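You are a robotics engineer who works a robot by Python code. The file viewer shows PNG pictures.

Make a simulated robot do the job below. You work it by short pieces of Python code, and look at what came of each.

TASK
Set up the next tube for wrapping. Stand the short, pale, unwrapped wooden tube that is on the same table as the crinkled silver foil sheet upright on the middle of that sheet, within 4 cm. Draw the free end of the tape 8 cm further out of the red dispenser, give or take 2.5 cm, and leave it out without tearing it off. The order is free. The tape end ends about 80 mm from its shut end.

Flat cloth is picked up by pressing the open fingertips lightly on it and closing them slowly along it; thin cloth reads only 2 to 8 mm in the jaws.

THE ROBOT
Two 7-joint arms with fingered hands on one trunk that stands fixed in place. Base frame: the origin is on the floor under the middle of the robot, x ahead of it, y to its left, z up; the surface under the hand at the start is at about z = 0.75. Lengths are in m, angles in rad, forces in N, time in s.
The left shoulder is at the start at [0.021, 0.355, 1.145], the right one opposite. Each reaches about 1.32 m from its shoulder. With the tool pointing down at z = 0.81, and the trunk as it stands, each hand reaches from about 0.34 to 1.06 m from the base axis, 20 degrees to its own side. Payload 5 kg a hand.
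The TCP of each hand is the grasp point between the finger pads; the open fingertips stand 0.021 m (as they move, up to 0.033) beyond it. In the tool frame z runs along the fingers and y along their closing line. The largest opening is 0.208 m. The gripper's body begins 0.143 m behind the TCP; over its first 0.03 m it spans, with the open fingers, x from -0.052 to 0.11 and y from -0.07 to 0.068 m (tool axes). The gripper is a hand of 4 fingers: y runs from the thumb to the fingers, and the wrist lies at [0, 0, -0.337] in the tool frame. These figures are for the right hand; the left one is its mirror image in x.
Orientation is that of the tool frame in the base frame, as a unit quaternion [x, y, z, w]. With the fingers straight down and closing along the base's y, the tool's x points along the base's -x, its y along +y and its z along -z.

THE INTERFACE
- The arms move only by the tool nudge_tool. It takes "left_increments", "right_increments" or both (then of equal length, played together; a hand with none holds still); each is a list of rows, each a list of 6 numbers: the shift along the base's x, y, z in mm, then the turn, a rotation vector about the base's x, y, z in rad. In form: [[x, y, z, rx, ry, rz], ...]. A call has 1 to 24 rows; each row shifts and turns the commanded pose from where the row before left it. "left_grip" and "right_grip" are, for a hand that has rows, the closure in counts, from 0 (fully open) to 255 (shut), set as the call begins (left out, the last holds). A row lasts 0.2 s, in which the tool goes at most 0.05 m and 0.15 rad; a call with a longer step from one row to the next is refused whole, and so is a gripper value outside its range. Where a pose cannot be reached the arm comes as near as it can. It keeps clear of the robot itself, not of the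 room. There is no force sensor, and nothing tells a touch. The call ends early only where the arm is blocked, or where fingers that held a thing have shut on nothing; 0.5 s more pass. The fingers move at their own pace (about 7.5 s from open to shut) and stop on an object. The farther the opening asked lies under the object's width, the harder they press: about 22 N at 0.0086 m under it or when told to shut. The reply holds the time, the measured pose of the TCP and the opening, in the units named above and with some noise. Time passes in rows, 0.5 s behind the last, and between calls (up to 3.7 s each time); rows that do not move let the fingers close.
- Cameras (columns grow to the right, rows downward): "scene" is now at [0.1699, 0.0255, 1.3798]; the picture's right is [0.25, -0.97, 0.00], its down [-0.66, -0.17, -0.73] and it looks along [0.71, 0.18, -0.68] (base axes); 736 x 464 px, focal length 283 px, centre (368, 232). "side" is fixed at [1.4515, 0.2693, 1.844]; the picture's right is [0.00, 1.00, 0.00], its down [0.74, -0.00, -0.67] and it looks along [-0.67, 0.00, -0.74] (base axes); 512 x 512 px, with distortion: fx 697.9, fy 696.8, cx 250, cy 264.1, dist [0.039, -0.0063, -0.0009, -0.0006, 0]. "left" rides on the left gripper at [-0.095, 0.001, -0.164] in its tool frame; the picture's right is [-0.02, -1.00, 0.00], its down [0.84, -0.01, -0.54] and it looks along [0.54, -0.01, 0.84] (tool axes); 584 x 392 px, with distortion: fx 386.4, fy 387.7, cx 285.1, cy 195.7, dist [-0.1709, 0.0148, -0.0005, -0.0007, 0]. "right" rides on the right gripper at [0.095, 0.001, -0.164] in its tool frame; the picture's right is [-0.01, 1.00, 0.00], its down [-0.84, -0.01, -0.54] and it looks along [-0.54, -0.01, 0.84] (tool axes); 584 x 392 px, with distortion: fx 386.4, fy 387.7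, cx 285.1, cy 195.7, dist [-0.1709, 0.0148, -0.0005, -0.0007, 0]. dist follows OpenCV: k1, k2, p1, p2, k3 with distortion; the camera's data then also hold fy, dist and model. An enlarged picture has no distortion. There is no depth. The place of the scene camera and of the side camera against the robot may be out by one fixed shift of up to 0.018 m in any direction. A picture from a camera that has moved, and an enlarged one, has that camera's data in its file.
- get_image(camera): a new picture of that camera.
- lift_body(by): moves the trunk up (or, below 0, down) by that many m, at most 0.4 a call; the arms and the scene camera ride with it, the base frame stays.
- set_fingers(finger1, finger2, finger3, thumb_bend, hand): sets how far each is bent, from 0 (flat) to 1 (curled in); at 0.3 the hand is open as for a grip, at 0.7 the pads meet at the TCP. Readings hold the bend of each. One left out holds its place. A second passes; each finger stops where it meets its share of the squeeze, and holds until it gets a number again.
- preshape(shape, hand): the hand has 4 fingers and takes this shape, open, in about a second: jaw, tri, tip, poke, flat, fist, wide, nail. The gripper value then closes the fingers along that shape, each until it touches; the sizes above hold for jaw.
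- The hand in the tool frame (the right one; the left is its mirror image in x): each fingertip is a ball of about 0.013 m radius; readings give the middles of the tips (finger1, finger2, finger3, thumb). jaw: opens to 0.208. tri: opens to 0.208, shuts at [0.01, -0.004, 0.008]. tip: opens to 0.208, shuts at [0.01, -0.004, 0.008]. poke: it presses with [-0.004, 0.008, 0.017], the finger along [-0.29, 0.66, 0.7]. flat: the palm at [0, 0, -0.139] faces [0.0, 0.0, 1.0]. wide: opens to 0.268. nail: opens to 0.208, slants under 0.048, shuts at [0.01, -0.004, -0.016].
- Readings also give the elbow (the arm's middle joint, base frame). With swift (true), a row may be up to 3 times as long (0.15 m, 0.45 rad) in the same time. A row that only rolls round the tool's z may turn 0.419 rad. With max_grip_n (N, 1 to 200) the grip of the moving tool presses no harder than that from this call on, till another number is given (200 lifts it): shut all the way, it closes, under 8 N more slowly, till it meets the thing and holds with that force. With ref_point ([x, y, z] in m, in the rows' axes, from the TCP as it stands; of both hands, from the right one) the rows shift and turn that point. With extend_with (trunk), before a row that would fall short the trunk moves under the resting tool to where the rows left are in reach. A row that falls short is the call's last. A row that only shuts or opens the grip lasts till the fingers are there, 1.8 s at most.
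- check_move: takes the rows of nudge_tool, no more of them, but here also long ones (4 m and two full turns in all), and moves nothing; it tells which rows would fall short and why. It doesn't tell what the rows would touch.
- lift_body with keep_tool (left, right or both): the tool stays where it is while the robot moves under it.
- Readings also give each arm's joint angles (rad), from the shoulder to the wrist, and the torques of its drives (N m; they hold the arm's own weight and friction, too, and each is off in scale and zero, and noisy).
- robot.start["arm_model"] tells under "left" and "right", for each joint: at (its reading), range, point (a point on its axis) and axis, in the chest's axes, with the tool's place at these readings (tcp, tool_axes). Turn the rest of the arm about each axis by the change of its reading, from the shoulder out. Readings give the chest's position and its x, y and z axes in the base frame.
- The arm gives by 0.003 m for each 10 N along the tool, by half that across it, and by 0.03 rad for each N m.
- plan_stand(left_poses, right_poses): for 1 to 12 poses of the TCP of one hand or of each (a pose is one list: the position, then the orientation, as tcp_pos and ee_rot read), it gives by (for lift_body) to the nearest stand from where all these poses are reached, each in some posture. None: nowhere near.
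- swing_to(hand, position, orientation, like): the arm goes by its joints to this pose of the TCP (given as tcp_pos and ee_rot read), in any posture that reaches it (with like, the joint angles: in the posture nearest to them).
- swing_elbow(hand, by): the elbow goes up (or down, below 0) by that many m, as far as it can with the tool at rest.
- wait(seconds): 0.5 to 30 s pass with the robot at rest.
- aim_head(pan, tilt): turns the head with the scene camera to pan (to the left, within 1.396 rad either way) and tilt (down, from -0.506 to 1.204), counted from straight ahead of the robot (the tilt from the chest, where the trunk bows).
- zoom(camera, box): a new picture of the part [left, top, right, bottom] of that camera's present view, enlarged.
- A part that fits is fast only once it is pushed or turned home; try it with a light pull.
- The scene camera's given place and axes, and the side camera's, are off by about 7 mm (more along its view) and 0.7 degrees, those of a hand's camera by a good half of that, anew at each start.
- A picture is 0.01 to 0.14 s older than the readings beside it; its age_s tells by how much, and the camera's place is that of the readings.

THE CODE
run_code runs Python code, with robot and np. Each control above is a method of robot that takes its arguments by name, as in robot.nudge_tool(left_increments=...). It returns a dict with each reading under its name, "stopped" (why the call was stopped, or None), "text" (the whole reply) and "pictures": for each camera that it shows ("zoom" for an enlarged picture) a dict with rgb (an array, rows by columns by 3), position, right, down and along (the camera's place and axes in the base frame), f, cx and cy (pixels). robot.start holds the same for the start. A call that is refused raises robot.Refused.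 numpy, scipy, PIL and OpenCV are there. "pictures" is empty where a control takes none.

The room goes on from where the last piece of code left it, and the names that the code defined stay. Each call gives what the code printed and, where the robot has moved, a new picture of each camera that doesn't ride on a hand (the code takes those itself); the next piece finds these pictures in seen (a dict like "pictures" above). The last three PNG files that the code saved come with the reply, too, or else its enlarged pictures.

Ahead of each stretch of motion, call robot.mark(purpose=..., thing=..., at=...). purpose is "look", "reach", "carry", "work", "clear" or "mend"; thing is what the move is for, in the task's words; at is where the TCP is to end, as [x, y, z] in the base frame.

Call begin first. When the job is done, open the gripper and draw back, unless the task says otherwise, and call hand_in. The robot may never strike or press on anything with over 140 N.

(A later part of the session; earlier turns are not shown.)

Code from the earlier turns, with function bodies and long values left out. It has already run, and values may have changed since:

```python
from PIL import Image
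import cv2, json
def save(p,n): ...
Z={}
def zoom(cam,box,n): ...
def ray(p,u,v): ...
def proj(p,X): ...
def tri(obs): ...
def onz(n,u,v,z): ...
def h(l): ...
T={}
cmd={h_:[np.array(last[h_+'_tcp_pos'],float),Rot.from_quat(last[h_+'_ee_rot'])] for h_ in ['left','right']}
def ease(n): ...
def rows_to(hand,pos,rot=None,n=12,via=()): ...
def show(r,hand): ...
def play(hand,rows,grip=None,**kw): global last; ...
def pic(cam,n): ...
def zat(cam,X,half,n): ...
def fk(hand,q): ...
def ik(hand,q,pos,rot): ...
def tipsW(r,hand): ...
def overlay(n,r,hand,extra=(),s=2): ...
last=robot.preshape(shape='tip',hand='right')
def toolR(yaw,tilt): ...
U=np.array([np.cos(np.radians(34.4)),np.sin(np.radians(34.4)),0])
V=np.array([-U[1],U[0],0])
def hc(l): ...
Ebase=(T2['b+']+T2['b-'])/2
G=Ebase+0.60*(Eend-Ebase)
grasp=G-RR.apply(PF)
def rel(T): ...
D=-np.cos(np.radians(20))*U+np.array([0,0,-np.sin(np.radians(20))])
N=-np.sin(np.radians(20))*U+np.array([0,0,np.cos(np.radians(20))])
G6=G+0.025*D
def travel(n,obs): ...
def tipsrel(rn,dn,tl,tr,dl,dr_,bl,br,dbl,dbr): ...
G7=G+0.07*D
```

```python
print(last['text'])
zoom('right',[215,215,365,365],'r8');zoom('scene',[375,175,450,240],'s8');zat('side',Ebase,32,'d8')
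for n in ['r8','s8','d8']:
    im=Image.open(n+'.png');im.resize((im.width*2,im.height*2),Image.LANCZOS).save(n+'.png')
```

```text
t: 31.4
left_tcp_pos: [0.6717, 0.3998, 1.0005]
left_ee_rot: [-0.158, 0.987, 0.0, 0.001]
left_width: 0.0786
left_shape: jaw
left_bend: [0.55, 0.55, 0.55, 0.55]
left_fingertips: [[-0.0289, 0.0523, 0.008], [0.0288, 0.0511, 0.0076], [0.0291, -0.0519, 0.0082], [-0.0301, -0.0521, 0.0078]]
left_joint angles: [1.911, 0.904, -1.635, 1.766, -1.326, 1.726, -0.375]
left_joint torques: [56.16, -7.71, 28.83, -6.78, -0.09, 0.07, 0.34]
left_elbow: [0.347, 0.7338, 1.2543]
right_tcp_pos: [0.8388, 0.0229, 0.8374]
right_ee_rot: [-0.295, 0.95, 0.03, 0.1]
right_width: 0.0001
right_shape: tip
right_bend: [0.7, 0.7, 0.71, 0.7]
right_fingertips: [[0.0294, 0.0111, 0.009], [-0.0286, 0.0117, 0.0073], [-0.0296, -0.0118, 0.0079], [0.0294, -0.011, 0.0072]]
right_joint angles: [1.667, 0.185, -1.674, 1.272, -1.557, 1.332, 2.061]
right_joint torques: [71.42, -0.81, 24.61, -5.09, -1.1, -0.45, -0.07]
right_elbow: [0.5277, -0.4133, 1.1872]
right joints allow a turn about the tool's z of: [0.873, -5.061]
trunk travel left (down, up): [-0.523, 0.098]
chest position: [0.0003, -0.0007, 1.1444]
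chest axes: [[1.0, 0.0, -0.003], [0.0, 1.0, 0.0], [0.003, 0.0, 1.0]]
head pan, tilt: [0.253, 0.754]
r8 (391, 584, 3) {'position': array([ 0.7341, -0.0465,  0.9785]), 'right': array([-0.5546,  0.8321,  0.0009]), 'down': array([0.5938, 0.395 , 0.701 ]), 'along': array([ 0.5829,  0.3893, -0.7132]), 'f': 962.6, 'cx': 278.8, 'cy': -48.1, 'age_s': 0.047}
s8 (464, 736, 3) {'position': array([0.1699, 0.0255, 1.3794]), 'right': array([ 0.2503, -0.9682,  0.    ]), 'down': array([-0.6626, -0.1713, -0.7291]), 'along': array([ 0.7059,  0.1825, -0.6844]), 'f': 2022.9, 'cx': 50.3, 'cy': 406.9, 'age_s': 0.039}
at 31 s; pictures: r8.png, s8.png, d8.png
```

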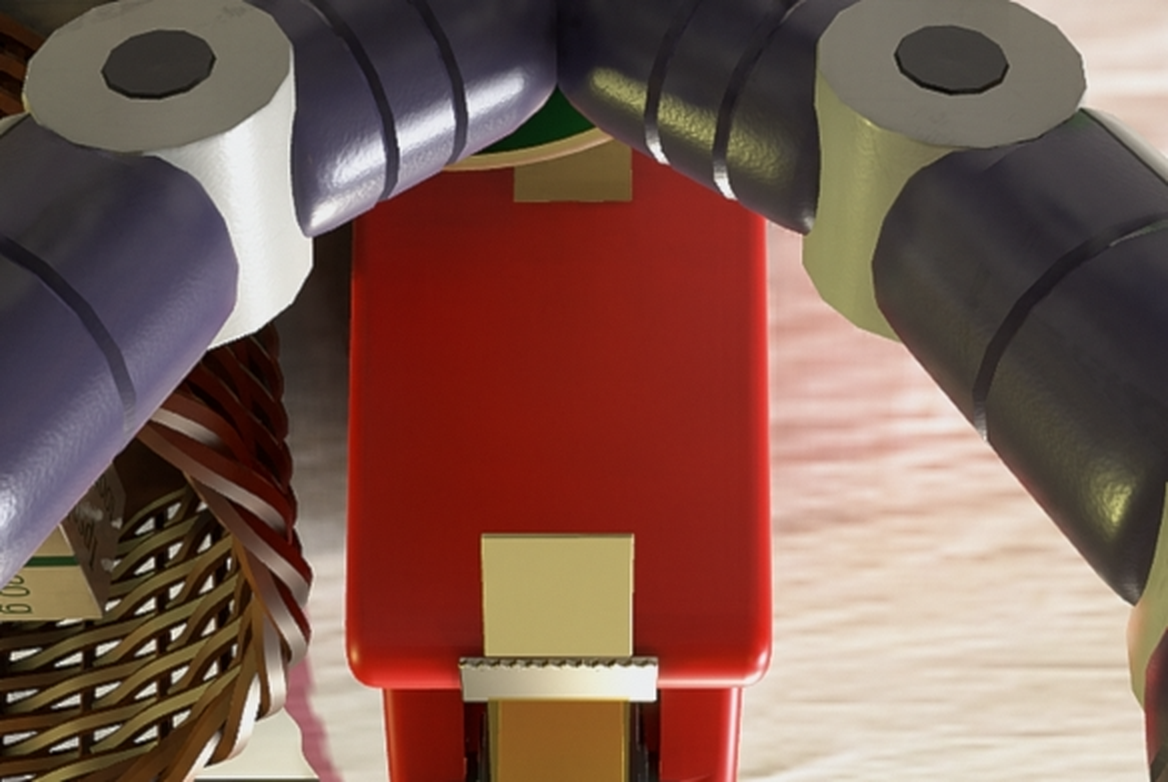

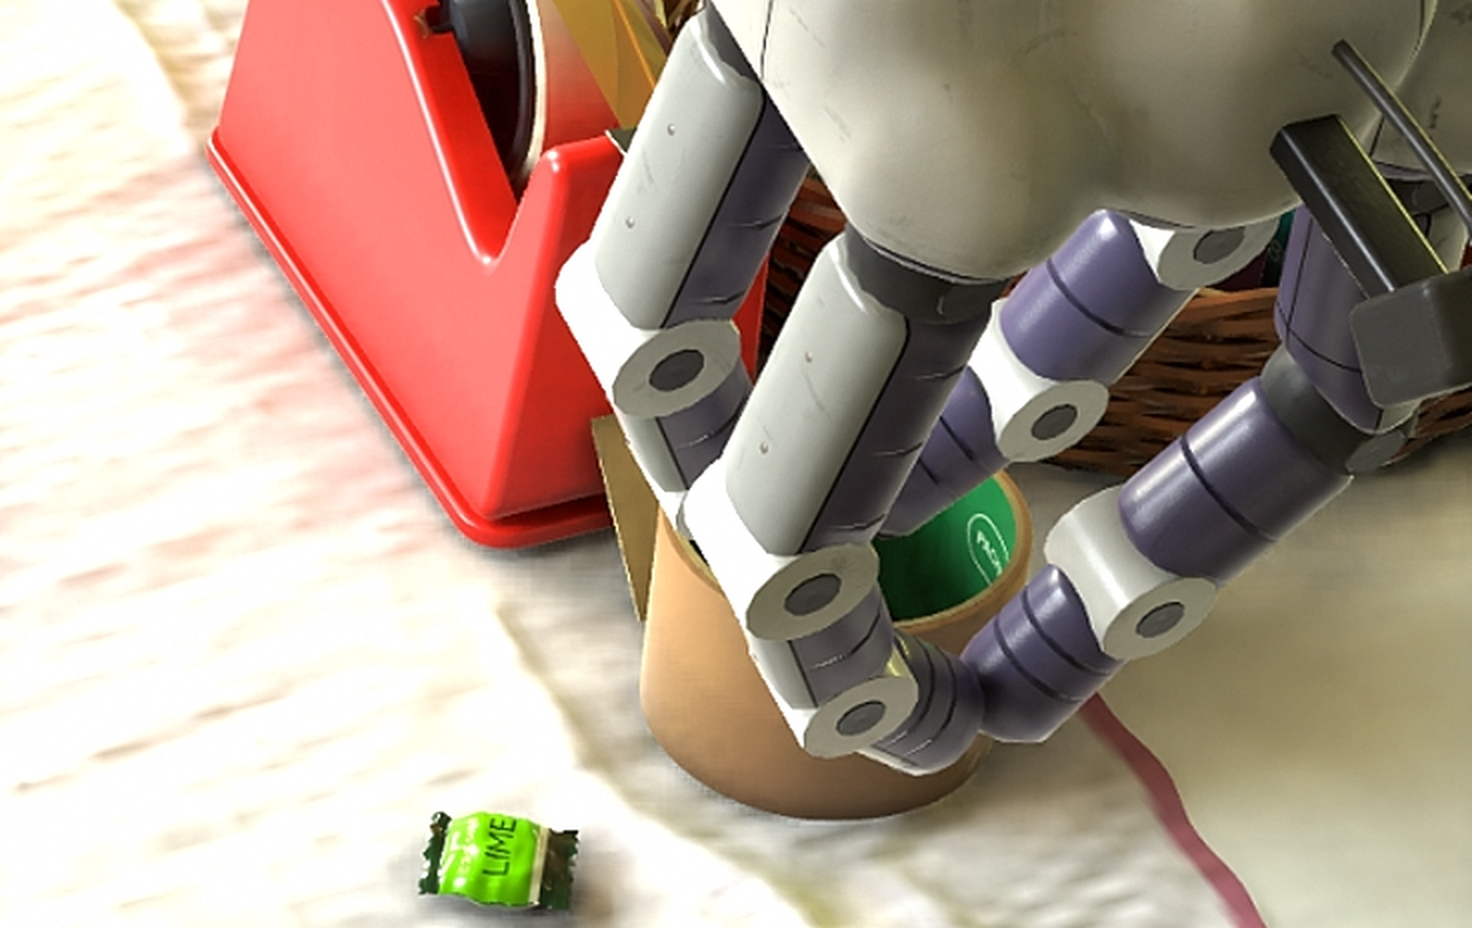

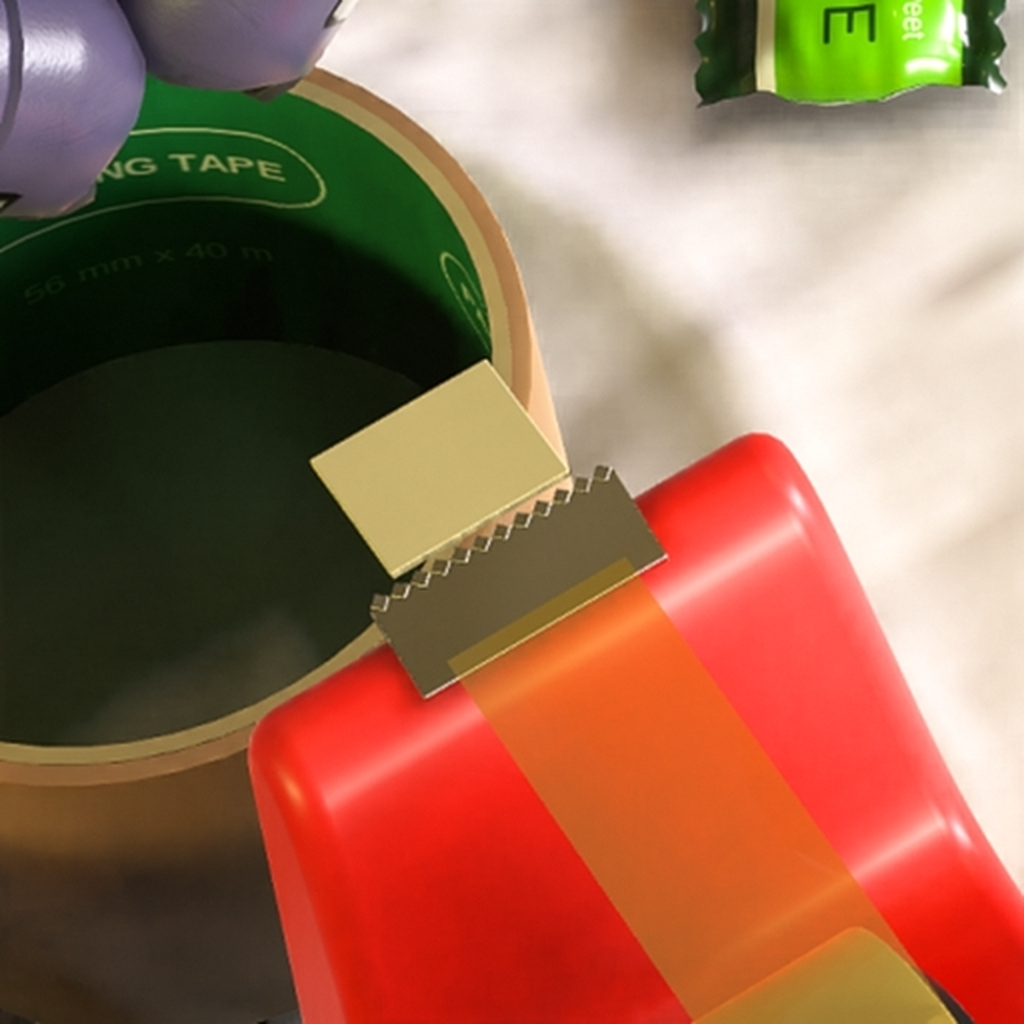

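```python
top,e=tri(h([('s8',593,419),('r8',632,201)]));bot=onz('s8',321,310.5,0.752);print(top,e,bot,np.linalg.norm(top-bot),(top-Ebase)@U,(bot-Ebase)@U,(top-Ebase)@V,(bot-Ebase)@V)
print(travel('d8',{'b+':(285,236),'b-':(197,288),'e+':(243,180.5),'e-':(155.5,230.5)}))
```

```text
[0.9372 0.1034 0.7912] [0.0006 0.0006] [0.9145 0.0845 0.752 ] 0.04909096009927964 0.007406966712469032 -0.022001046479134808 0.009990909942509084 0.0072708354727325465
[('b+', np.float64(0.8), np.float64(1.0)), ('b-', np.float64(0.7), np.float64(0.1)), ('e+', np.float64(0.7), np.float64(0.1)), ('e-', np.float64(0.7), np.float64(0.4))]
at 31 s; pictures: none, as the robot has not moved
```

```python
def blob(n,u,v,r):
    g=cv2.cvtColor(np.asarray(Z[n]['rgb']).astype(np.uint8),cv2.COLOR_RGB2GRAY)
    m=(g<160).astype(np.uint8);k,lab,st,c=cv2.connectedComponentsWithStats(m,connectivity=4);i=lab[v,u];return c[i],st[i,4]
K={'d_r4':[(67,146),(276,51),(102,318),(387,153)],'d_r5':[(48,119),(258,23),(88,286),(367,127)],'d_r6':[(38,124),(267,20),(79,312),(388,135)],'d_r7':[(77,130),(237,57),(121,247),(307,145)]}
cm={'d_r4':np.zeros(3),'d_r5':-0.012*U,'d_r6':0.03*D+0.0005*N,'d_r7':0.0825*D-0.0005*N}
zs=[0.876,0.876,0.888,0.888]
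X0=[onz('d_r4',*blob('d_r4',*uv,20)[0],z) for uv,z in zip(K['d_r4'],zs)]
for n in K:
    for i in range(4):
        c,a=blob(n,*K[n][i],20);X=X0[i]+cm[n];p=proj(Z[n],X);J=np.array([proj(Z[n],X+0.001*w)-p for w in (D,V,N)]).T
        print(n,i,a,'px',c-p,'as D,V',np.linalg.solve(J[:,:2],c-p),'as V,N',np.linalg.solve(J[:,1:],c-p))
tipsrel('r7z','d_r7',(217,140),(362,140),(183,231),(246,196),*[tuple(proj(Z['r7z'],sum(a*b for a,b in zip(ray(Z['r8'],u/2,v/2),(1,0.25))))) for u,v in [(482,535),(634,534)]],(266,333),(313,305))
# heading of dispenser in the hand camera (free hand, r2z)
for a,b,za,zb in [((514,287),(527,609),0.869,0.886),((632,287),(628,609),0.869,0.886),((505,107),(527,609),0.8615,0.886),((635,105),(628,609),0.8615,0.886)]:
    d=onz('r2z',b[0]/2,b[1]/2,zb)-onz('r2z',a[0]/2,a[1]/2,za);print(np.degrees(np.arctan2(d[1],d[0])),np.linalg.norm(d))
```

```text
d_r4 0 729 px [-0.0946  0.0101] as D,V [ 0.018  -0.0246] as V,N [-0.0268  0.0142]
d_r4 1 707 px [-0.1001  0.0082] as D,V [ 0.0205 -0.0257] as V,N [-0.0298  0.0163]
d_r4 2 753 px [-0.099   0.0086] as D,V [ 0.0184 -0.0243] as V,N [-0.0263  0.0159]
d_r4 3 679 px [-0.1055  0.0064] as D,V [ 0.0214 -0.0257] as V,N [-0.0306  0.0185]
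d_r5 0 729 px [1.5389 1.2757] as D,V [-0.9238  0.1587] as V,N [ 0.2722 -0.7173]
d_r5 1 692 px [1.6723 1.3784] as D,V [-1.0156  0.133 ] as V,N [ 0.3352 -0.7958]
d_r5 2 747 px [3.7154 0.8306] as D,V [-1.1462  0.7381] as V,N [ 0.8662 -0.9726]
d_r5 3 673 px [-1.1189  3.3615] as D,V [-1.0967 -0.9106] as V,N [-0.6651 -0.9302]
d_r6 0 884 px [-0.5592 -1.1598] as D,V [0.5899 0.0543] as V,N [-0.0166  0.4511]
d_r6 1 845 px [-0.2029 -0.9523] as D,V [0.4341 0.1264] as V,N [0.0417 0.3349]
d_r6 2 909 px [ 0.6794 -1.3075] as D,V [0.3325 0.329 ] as V,N [0.2927 0.2774]
d_r6 3 826 px [-0.8647 -0.7363] as D,V [ 0.4561 -0.0548] as V,N [-0.1546  0.3804]
d_r7 0 468 px [ 2.9953 -0.5752] as D,V [-0.5904  1.0427] as V,N [ 1.1098 -0.4277]
d_r7 1 442 px [-1.1631  2.4346] as D,V [-1.0683 -0.9611] as V,N [-0.764  -0.7807]
d_r7 2 476 px [ 22.6594 -10.7711] as D,V [-0.8923  8.8005] as V,N [ 8.8924 -0.7025]
d_r7 3 438 px [-18.7587  12.3139] as D,V [-1.068  -8.5452] as V,N [-8.3249 -0.8404]
along 0.07323195446894566 normal 0.00101424695900629 lat 0.0007664384625731327
34.04122229126721 0.06925612338530927
34.10708596594035 0.0692798287984498
34.1932426267624 0.09973763472772332
34.044106528431115 0.1001192903057026
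at 31 s; pictures: none, as the robot has not moved
```

```python
grasp2=grasp-0.0025*N-0.001*D-0.0002*V
robot.mark(purpose='mend',thing='free end of the tape',at=grasp2.round(4).tolist())
play('right',rows_to('right',grasp2,n=14),grip=215,max_grip_n=4)
zat('right',G,75,'r9z');zat('side',G,50,'d_r9');zat('scene',G,50,'s_r9')
```

```text
t 34.8 stopped None
  tcp_pos [0.9039, 0.0659, 0.8629]
  ee_rot [-0.296, 0.95, 0.03, 0.097]
  width 0.0329
  shape tip
  bend [0.64, 0.64, 0.64, 0.63]
  fingertips [[0.0295, 0.0288, 0.0093], [-0.0294, 0.0303, 0.0096], [-0.0284, -0.0289, 0.0084], [0.0291, -0.0292, 0.0073]]
  joint angles [1.667, 0.0, -1.642, 0.908, -1.515, 1.377, 1.876]
  joint torques [79.0, 0.15, 20.8, -6.26, -1.58, -2.11, -0.06]
  elbow [0.5276, -0.3171, 1.191]
  chest [0.0003, -0.0008, 1.1444]
  cmd [0.9038 0.0679 0.8644]
at 35 s; pictures: scene, side, r9z.png, d_r9.png, s_r9.png
```

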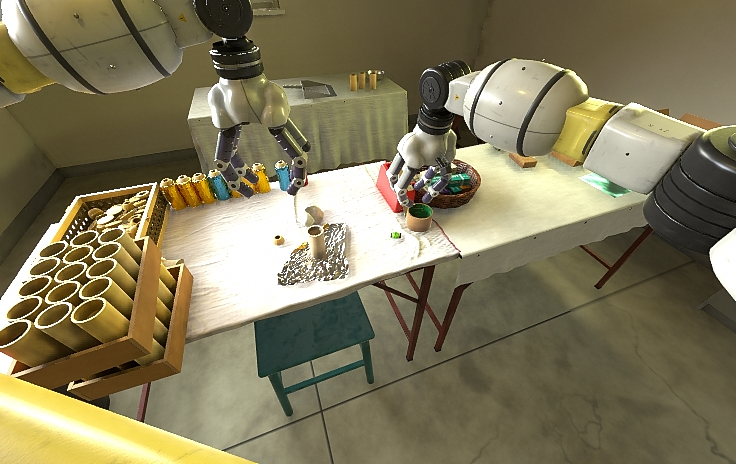

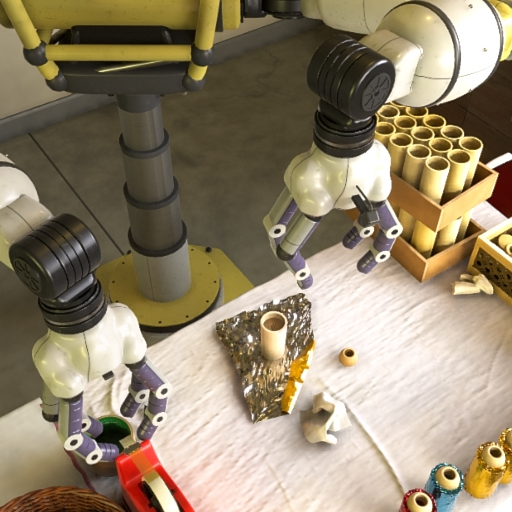

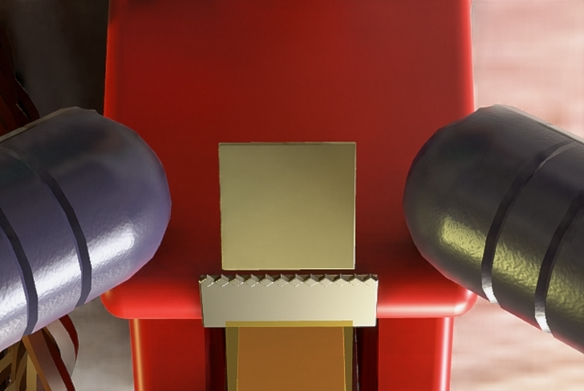

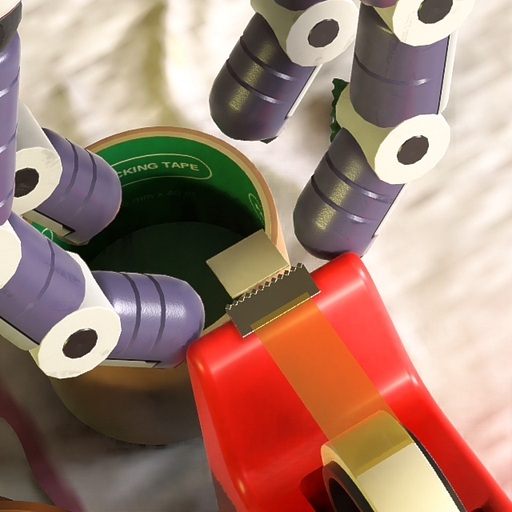

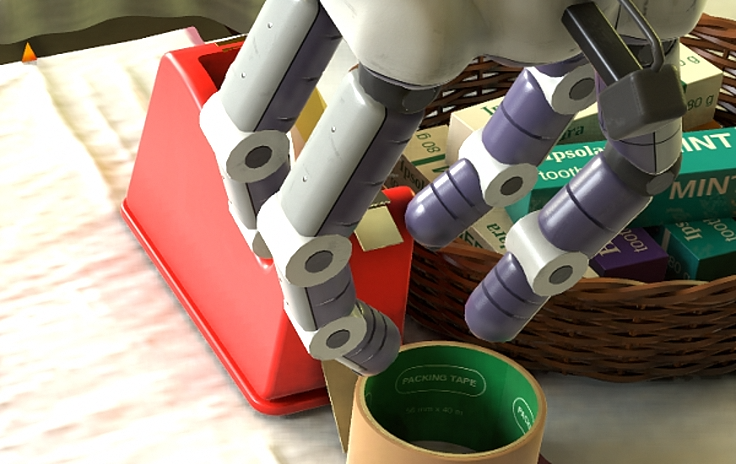

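```python
tipsrel('r3z','d_r3',(74,205),(488,203),(153,311),(335,206),(219,275),(351,275),(234,300),(291,266))
tipsrel('r9z','d_r9',(85,193),(489,191),(159,319),(337,215),(221,270),(354,269),(232,298),(290,265))
for a,b in [((74,333),(80,343)),((411,139),(412,149)),((321,25),(322,33))]:
    c0=blob('d_r3',*a,20)[0];c1=blob('d_r9',*b,20)[0];X=onz('d_r3',*c0,0.886);p=proj(Z['d_r9'],X);J=np.array([proj(Z['d_r9'],X+0.001*w)-p for w in (D,V,N)]).T
    print(c1-p,'expected',J@[-1,-0.2,-2.5],J.round(2).tolist())
```

```text
along 0.012244708449201669 normal 0.0011082341407814909 lat -0.0002800610339489513
along 0.011219542994212621 normal -0.0024934750510971163 lat 6.670610143500107e-05
[7.066  9.7588] expected [3.2571 8.3489] [[-1.24, 3.14, -1.06], [-1.92, -1.8, -2.43]]
[ 2.5158 10.978 ] expected [2.9987 8.0933] [[-1.43, 2.9, -0.86], [-1.7, -1.66, -2.42]]
[3.1738 8.7953] expected [2.9597 7.9398] [[-1.33, 2.86, -0.88], [-1.58, -1.58, -2.42]]
at 35 s; pictures: none, as the robot has not moved
```

```python
grasp3=grasp2+0.0015*D+0.0007*N
robot.mark(purpose='mend',thing='free end of the tape',at=grasp3.round(4).tolist())
play('right',rows_to('right',grasp3,n=1)+[[0]*6]*9,grip=255,max_grip_n=4)
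```

```text
t 36.9 stopped None
  tcp_pos [0.9032, 0.0653, 0.8665]
  ee_rot [-0.296, 0.949, 0.031, 0.099]
  width 0.0064
  shape tip
  bend [0.71, 0.67, 0.67, 0.69]
  fingertips [[0.0293, 0.0112, 0.0081], [-0.0292, 0.0205, 0.0073], [-0.029, -0.0206, 0.0076], [0.0283, -0.0123, 0.0071]]
  joint angles [1.669, 0.007, -1.642, 0.92, -1.517, 1.375, 1.885]
  joint torques [75.01, 0.79, 20.67, -6.83, -1.28, -0.94, -0.32]
  elbow [0.5283, -0.3223, 1.1933]
  chest [0.0003, -0.0007, 1.1444]
  cmd [0.9024 0.067  0.8646]
at 37 s; pictures: scene, side
```

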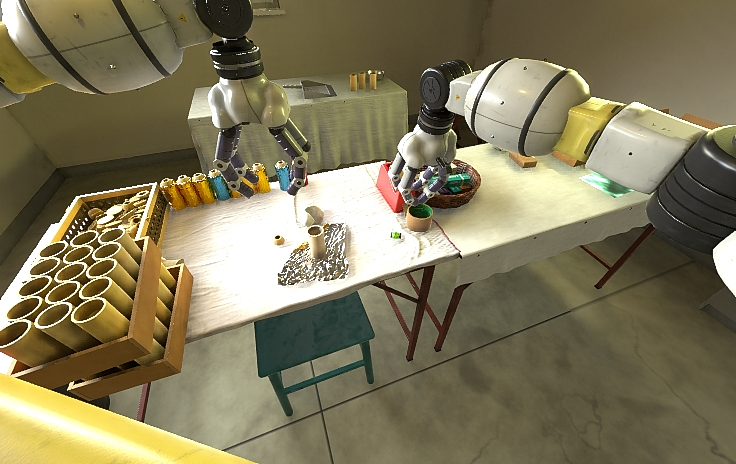

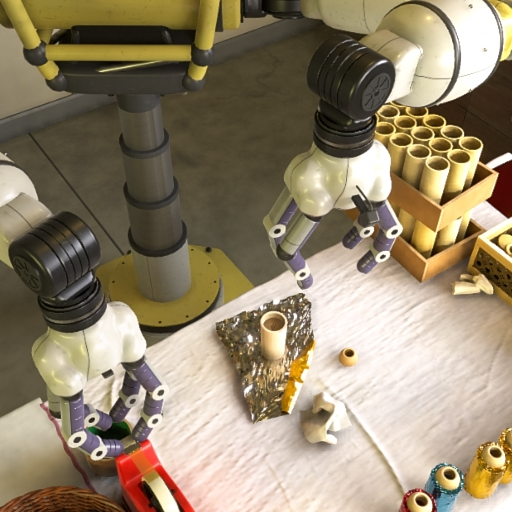

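```python
pic('right','r10');zat('right',G,75,'r10z');zat('side',G,50,'d_r10')
```

```text
at 39 s; pictures: r10.png, r10z.png, d_r10.png
```

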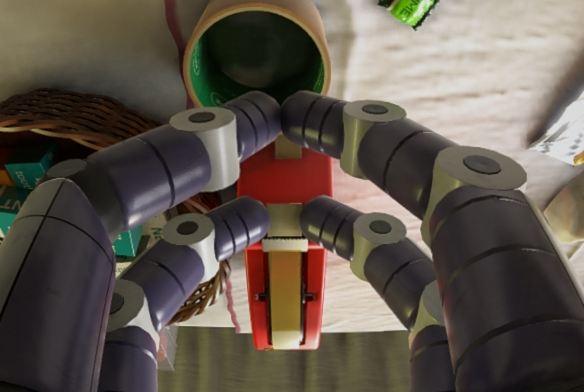

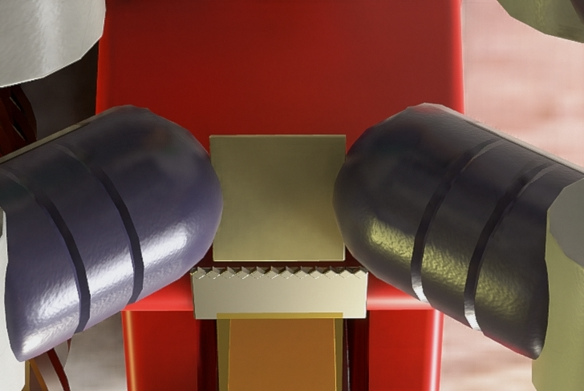

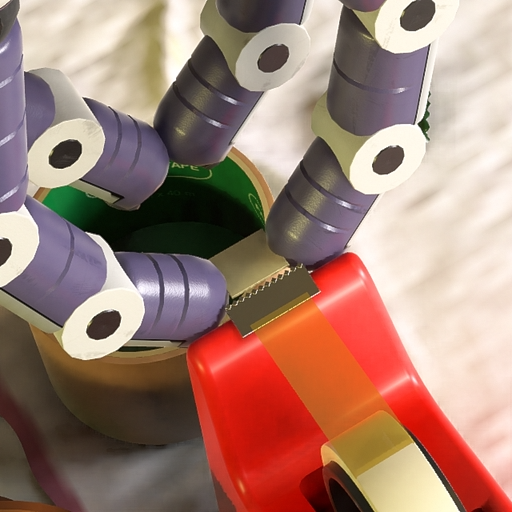

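```python
tipsrel('r10z','d_r10',(135,191),(419,191),(184,299),(311,226),(212,261),(344,260),(232,298),(289,264))
robot.mark(purpose='work',thing='free end of the tape',at=(grasp3+0.08*D).round(4).tolist())
play('right',rows_to('right',grasp3+0.023*D+0.0003*N,n=8))
G6=G+0.02*D
zat('right',G6,75,'r11z');zat('side',G6,50,'d_r11')
```

```text
along 0.010860686543310068 normal -0.0007481058297798122 lat 0.00017752230660078954
t 41.5 stopped None
  tcp_pos [0.8856, 0.0565, 0.8577]
  ee_rot [-0.296, 0.95, 0.031, 0.1]
  width 0.0062
  shape tip
  bend [0.71, 0.67, 0.67, 0.69]
  fingertips [[0.0293, 0.0112, 0.0081], [-0.0282, 0.02, 0.0079], [-0.0282, -0.0213, 0.0094], [0.0283, -0.0123, 0.0071]]
  joint angles [1.669, 0.063, -1.651, 1.033, -1.529, 1.36, 1.943]
  joint torques [72.85, 1.2, 21.28, -6.39, -0.68, -0.3, -0.05]
  elbow [0.5311, -0.3493, 1.1897]
  chest [0.0003, -0.0008, 1.1444]
  cmd [0.8845 0.0547 0.857 ]
at 42 s; pictures: scene, side, r11z.png, d_r11.png
```

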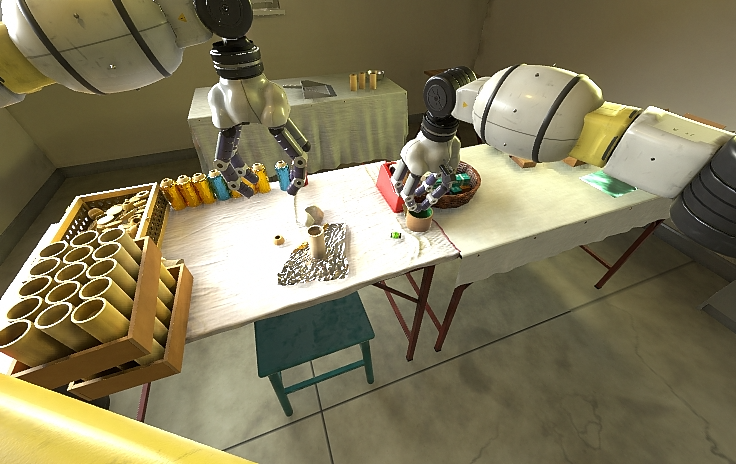

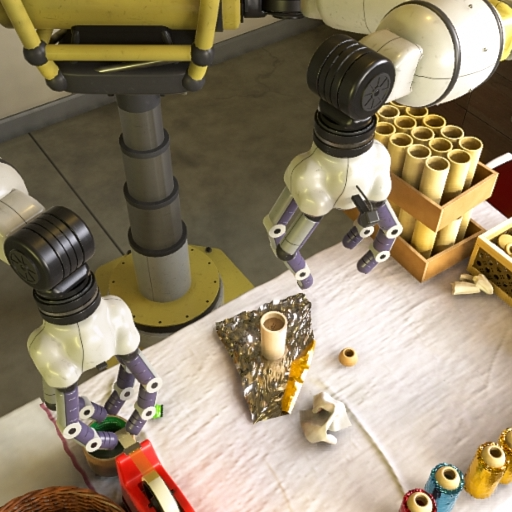

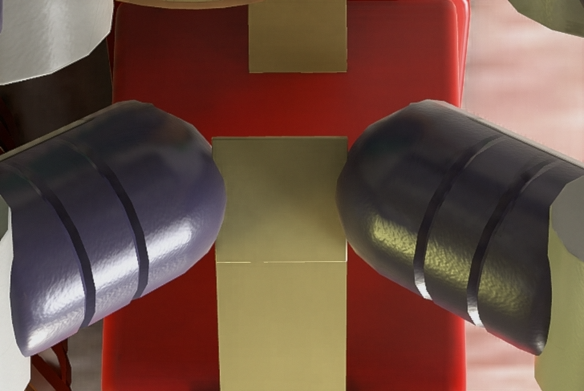

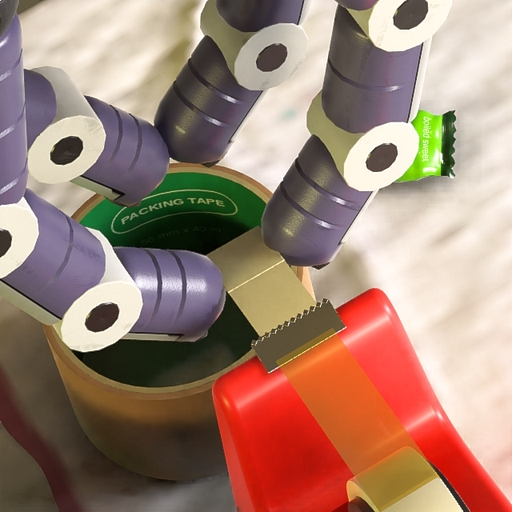

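```python
tipsrel('r11z','d_r11',(139,187),(421,186),(181,293),(306,222),(217,263),(346,262),(229,292),(285,260))
print(travel('d_r11',{'b+':(285,260),'b-':(229,292)}))
for a,b in [((66,154),(66,151)),((272,58),(271,58)),((103,324),(101,318)),((388,160),(382,157))]:
    c0=blob('d_r10',*a,20)[0];c1=blob('d_r11',*b,20)[0];X=onz('d_r10',*c0,0.88)+0.023*D+0.0003*N;p=proj(Z['d_r11'],X);J=np.array([proj(Z['d_r11'],X+0.001*w)-p for w in (D,V,N)]).T
    print(c1-p,'as D,V',np.linalg.solve(J[:,:2],c1-p))
```

```text
along 0.011744467557367291 normal -0.0011061804938370511 lat 0.00013657504211425894
[('b+', np.float64(23.2), np.float64(0.1)), ('b-', np.float64(23.4), np.float64(0.9))]
[2.2718 0.0987] as D,V [-0.5897  0.5387]
[2.5847 0.3055] as D,V [-0.7685  0.5694]
[1.1159 0.2762] as D,V [-0.3619  0.2218]
[0.1054 0.9644] as D,V [-0.4214 -0.1639]
at 42 s; pictures: none, as the robot has not moved
```

```python
play('right',rows_to('right',grasp3+0.046*D+0.0008*N-0.0003*V,n=8))
G6=G+0.043*D
zat('right',G6,75,'r12z');zat('side',G6,50,'d_r12')
```

```text
t 46.1 stopped None
  tcp_pos [0.8673, 0.0423, 0.8496]
  ee_rot [-0.296, 0.949, 0.03, 0.1]
  width 0.0062
  shape tip
  bend [0.71, 0.67, 0.67, 0.69]
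  fingertips [[0.0293, 0.0112, 0.0081], [-0.0282, 0.02, 0.0079], [-0.0282, -0.0213, 0.0094], [0.0283, -0.0123, 0.0071]]
  joint angles [1.669, 0.113, -1.658, 1.133, -1.541, 1.351, 1.991]
  joint torques [74.07, -0.84, 22.35, -5.81, -0.91, -0.18, -0.24]
  elbow [0.53, -0.3755, 1.1891]
  chest [0.0004, -0.0008, 1.1444]
  cmd [0.8667 0.0421 0.8496]
at 47 s; pictures: scene, side, r12z.png, d_r12.png
```

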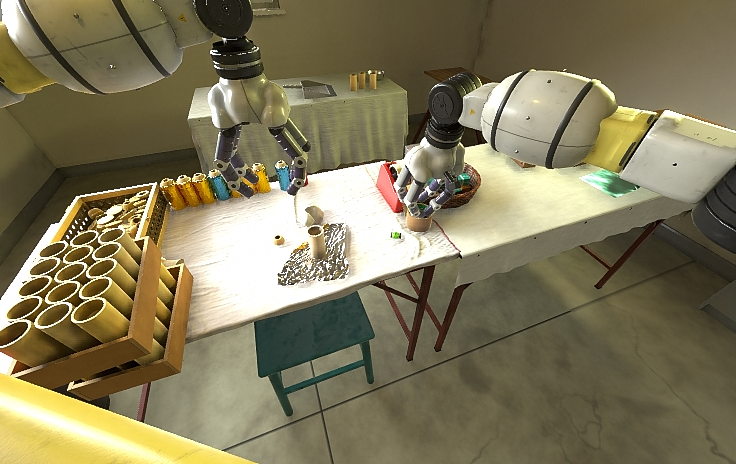

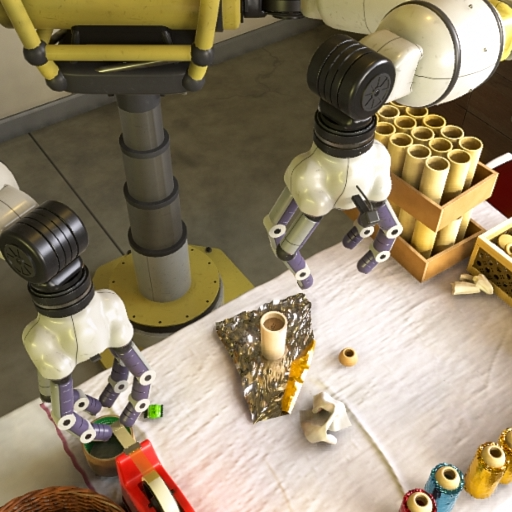

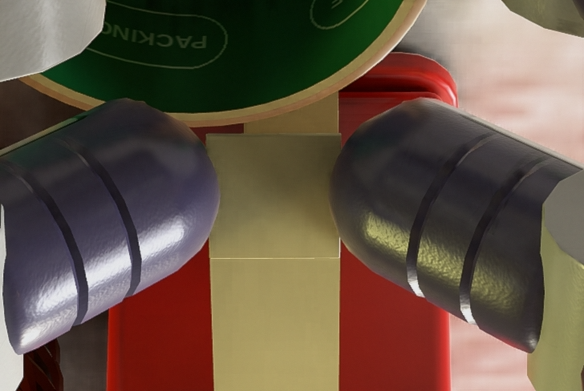

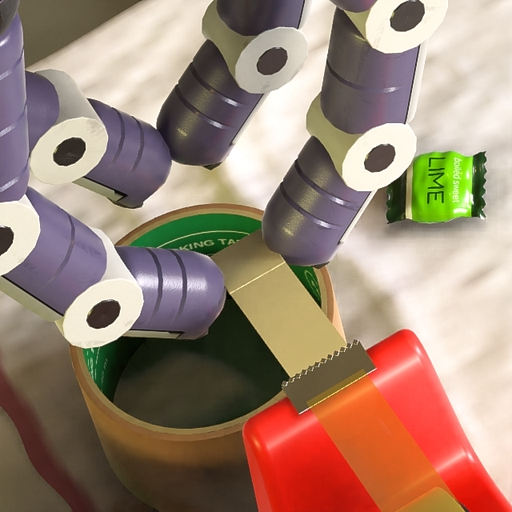

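```python
tipsrel('r12z','d_r12',(133,185),(415,184),(182,291),(307,222),(210,258),(339,258),(230,293),(286,262))
print(travel('d_r12',{'b+':(286,262),'b-':(230,293)}))
play('right',rows_to('right',grasp3+0.080*D+0.0011*N-0.0006*V,n=12))
G6=G+0.077*D
zat('right',G6,75,'r13z');zat('side',G6,50,'d_r13')
```

```text
along 0.011919726140124374 normal -7.033531945221682e-05 lat 0.0003419590946528556
[('b+', np.float64(46.0), np.float64(0.2)), ('b-', np.float64(46.5), np.float64(1.4))]
t 51.6 stopped None
  tcp_pos [0.8413, 0.0247, 0.8372]
  ee_rot [-0.296, 0.949, 0.03, 0.1]
  width 0.0062
  shape tip
  bend [0.71, 0.67, 0.67, 0.69]
  fingertips [[0.0293, 0.0112, 0.0081], [-0.0282, 0.02, 0.0079], [-0.0291, -0.0201, 0.0084], [0.0283, -0.0123, 0.0071]]
  joint angles [1.663, 0.183, -1.669, 1.264, -1.56, 1.335, 2.056]
  joint torques [71.59, -0.62, 23.95, -5.11, -1.21, -0.08, -0.12]
  elbow [0.5278, -0.4098, 1.1869]
  chest [0.0003, -0.0007, 1.1444]
  cmd [0.8404 0.0238 0.8382]
at 52 s; pictures: scene, side, r13z.png, d_r13.png
```

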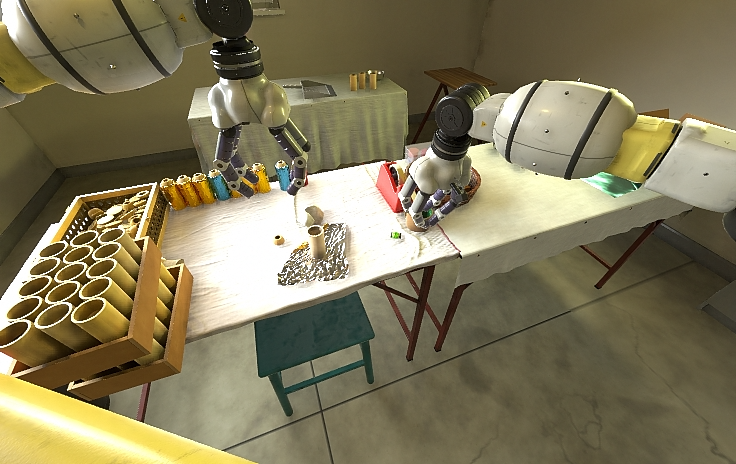

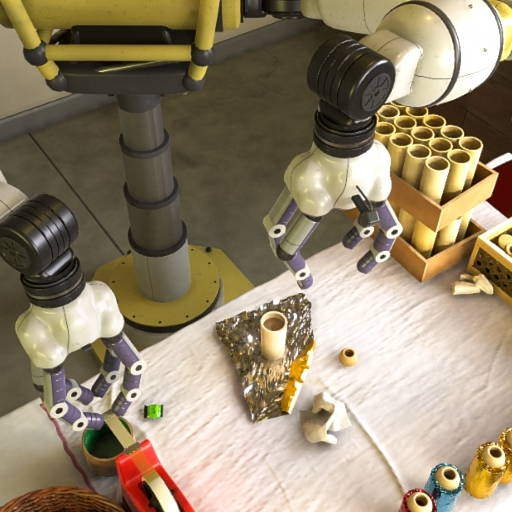

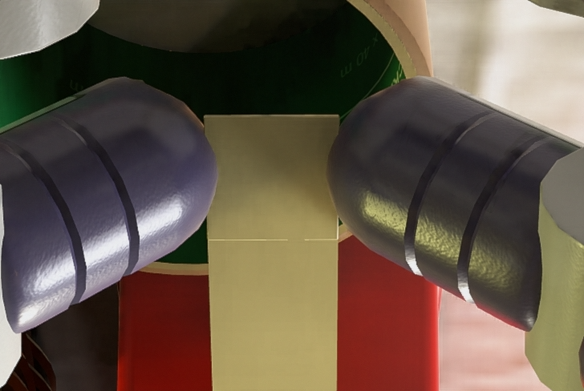

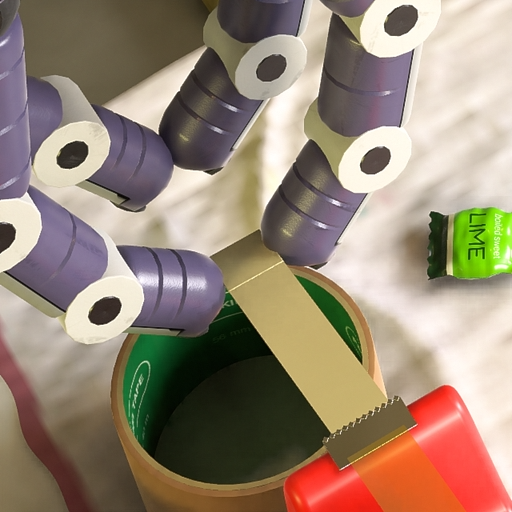

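```python
print(travel('d_r13',{'b+':(282,261),'b-':(228,292)}))
endp=np.array([0.76,-0.06,1.0])
robot.mark(purpose='clear',thing='free end of the tape',at=endp.tolist())
play('right',[[0]*6]*2,grip=150)
ft=np.array(last['right_fingertips'])
if ft[1,1]>0.026 and ft[2,1]<-0.026:
    play('right',rows_to('right',endp,n=10,via=[cmd['right'][0]+0.09*N]))
pic('right','r14');zat('side',G+0.04*D,55,'d_r14');zat('scene',G+0.04*D-[0,0,0.03],65,'s_r14')
```

```text
[('b+', np.float64(81.2), np.float64(2.0)), ('b-', np.float64(81.0), np.float64(3.1))]
t 53.6 stopped None
  tcp_pos [0.8412, 0.0248, 0.8372]
  ee_rot [-0.295, 0.95, 0.031, 0.099]
  width 0.0852
  shape tip
  bend [0.54, 0.53, 0.53, 0.54]
  fingertips [[0.0292, 0.0557, 0.0079], [-0.0288, 0.056, 0.0075], [-0.0286, -0.0559, 0.0088], [0.0292, -0.0551, 0.0093]]
  joint angles [1.663, 0.182, -1.669, 1.264, -1.559, 1.337, 2.056]
  joint torques [71.13, -0.15, 23.44, -5.56, -0.92, -0.39, -0.12]
  elbow [0.5278, -0.4098, 1.1869]
  chest [0.0004, -0.0007, 1.1444]
  cmd [0.8404 0.0238 0.8382]
t 56.1 stopped None
  tcp_pos [0.7608, -0.0587, 1.0015]
  ee_rot [-0.297, 0.949, 0.031, 0.099]
  width 0.0852
  shape tip
  bend [0.54, 0.53, 0.53, 0.54]
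  fingertips [[0.0292, 0.0557, 0.0079], [-0.0288, 0.056, 0.0075], [-0.0286, -0.0559, 0.0088], [0.0292, -0.0551, 0.0093]]
  joint angles [1.847, 0.393, -1.581, 1.553, -1.433, 1.491, 2.138]
  joint torques [65.2, -2.25, 25.88, -8.72, -1.08, -0.5, -0.02]
  elbow [0.4883, -0.5165, 1.2753]
  chest [0.0005, -0.0007, 1.1451]
  cmd [ 0.76 -0.06  1.  ]
at 56 s; pictures: scene, side, r14.png, d_r14.png, s_r14.png
```

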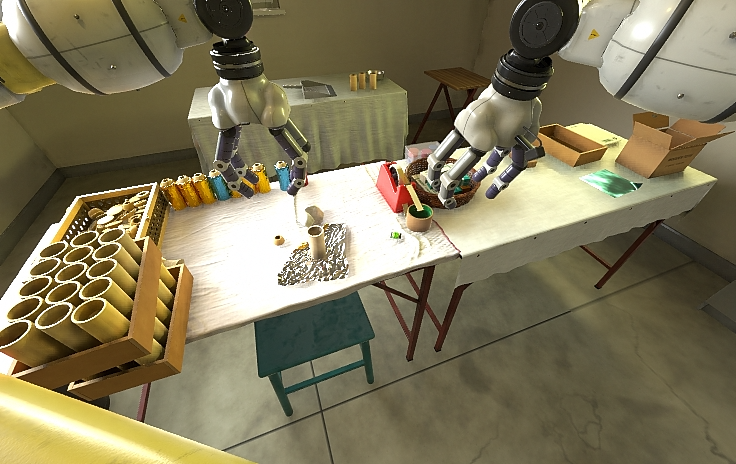

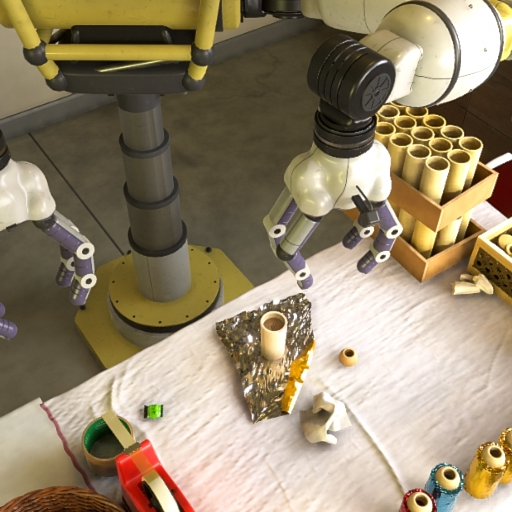

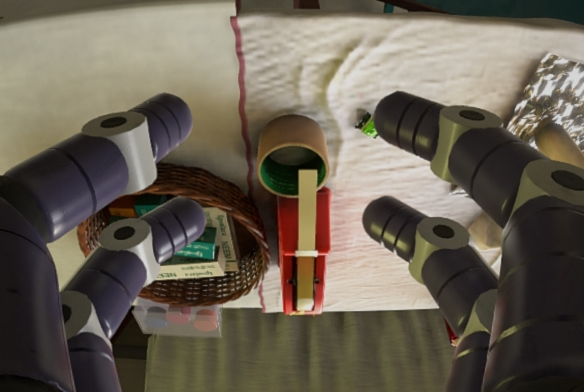

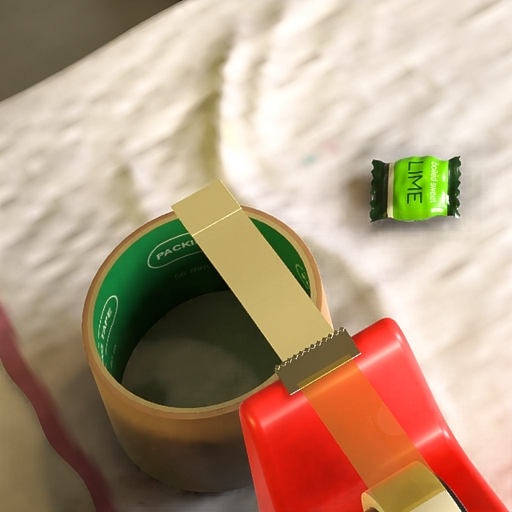

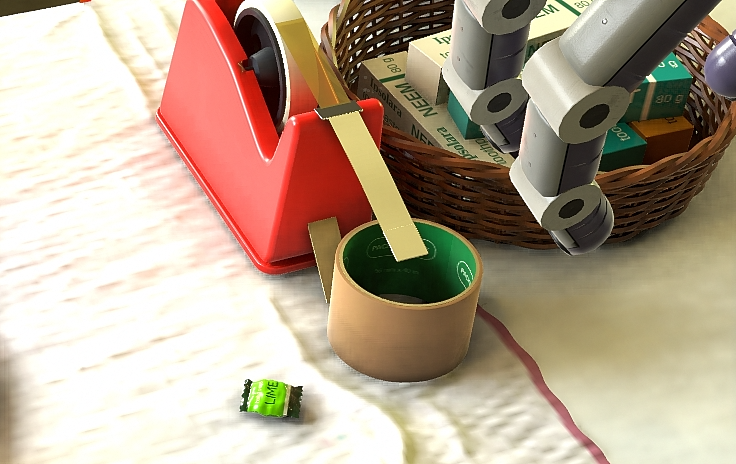

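```python
ep=tri([('d_r14',219,180),('s_r14',398,262)])[0];em=tri([('d_r14',171,207),('s_r14',428,256)])[0]
print('tape travel',np.linalg.norm((ep+em-T['e+']-T['e-'])/2))
print('cutter shift',tri([('d_r14',361,353),('s_r14',314,109)])[0]-T['cut_back+'])
zoom('side',[200,280,360,440],'d_foil2');zoom('scene',[190,190,370,310],'s_foil2')
a=np.asarray(robot.start['pictures']['side']['rgb']).astype(float);b=np.asarray(robot.get_image(camera='side')['pictures']['side']['rgb']).astype(float)
Image.fromarray(np.clip(np.abs(a-b)*3,0,255).astype(np.uint8)).save('diff.png')
print('tube',tri([(seen['side'],273.5,321.5),(seen['scene'],315.5,230.5)]))
```

```text
tape travel 0.07799330201981905
cutter shift [-0.     -0.0002 -0.0002]
d_foil2 (512, 512, 3) {'position': array([1.4515, 0.2693, 1.844 ]), 'right': array([0.0007, 1.    , 0.    ]), 'down': array([ 0.7399, -0.0005, -0.6727]), 'along': array([-0.6727,  0.0005, -0.7399]), 'f': 2234.6, 'cx': 159.8, 'cy': -51.1, 'age_s': 0.052}
s_foil2 (464, 736, 3) {'position': array([0.1701, 0.0255, 1.38  ]), 'right': array([ 0.2503, -0.9682,  0.    ]), 'down': array([-0.6628, -0.1714, -0.7289]), 'along': array([ 0.7057,  0.1825, -0.6846]), 'f': 1095.8, 'cx': 708.3, 'cy': 162.4, 'age_s': 0.021}
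tube (array([0.687 , 0.3103, 0.8491]), array([0.0018, 0.0018]))
at 56 s; pictures: d_foil2.png, s_foil2.png, diff.png
```

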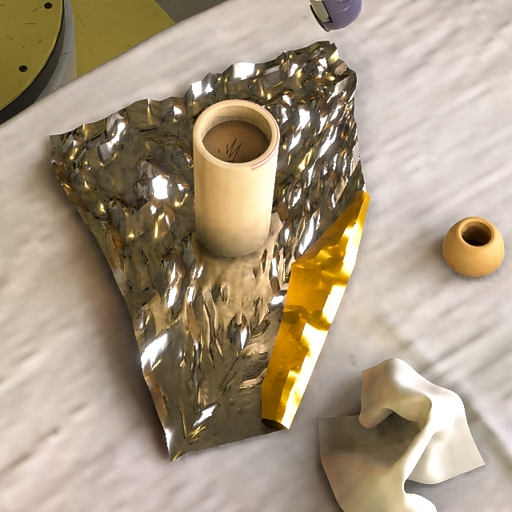

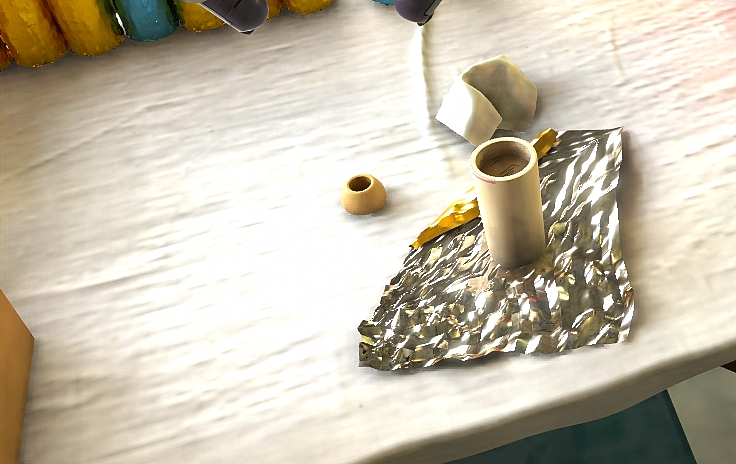

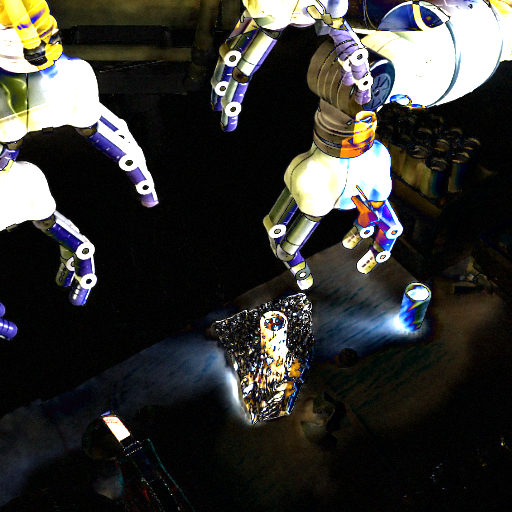

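Request:
hand_in()

```text
Handed in.
```

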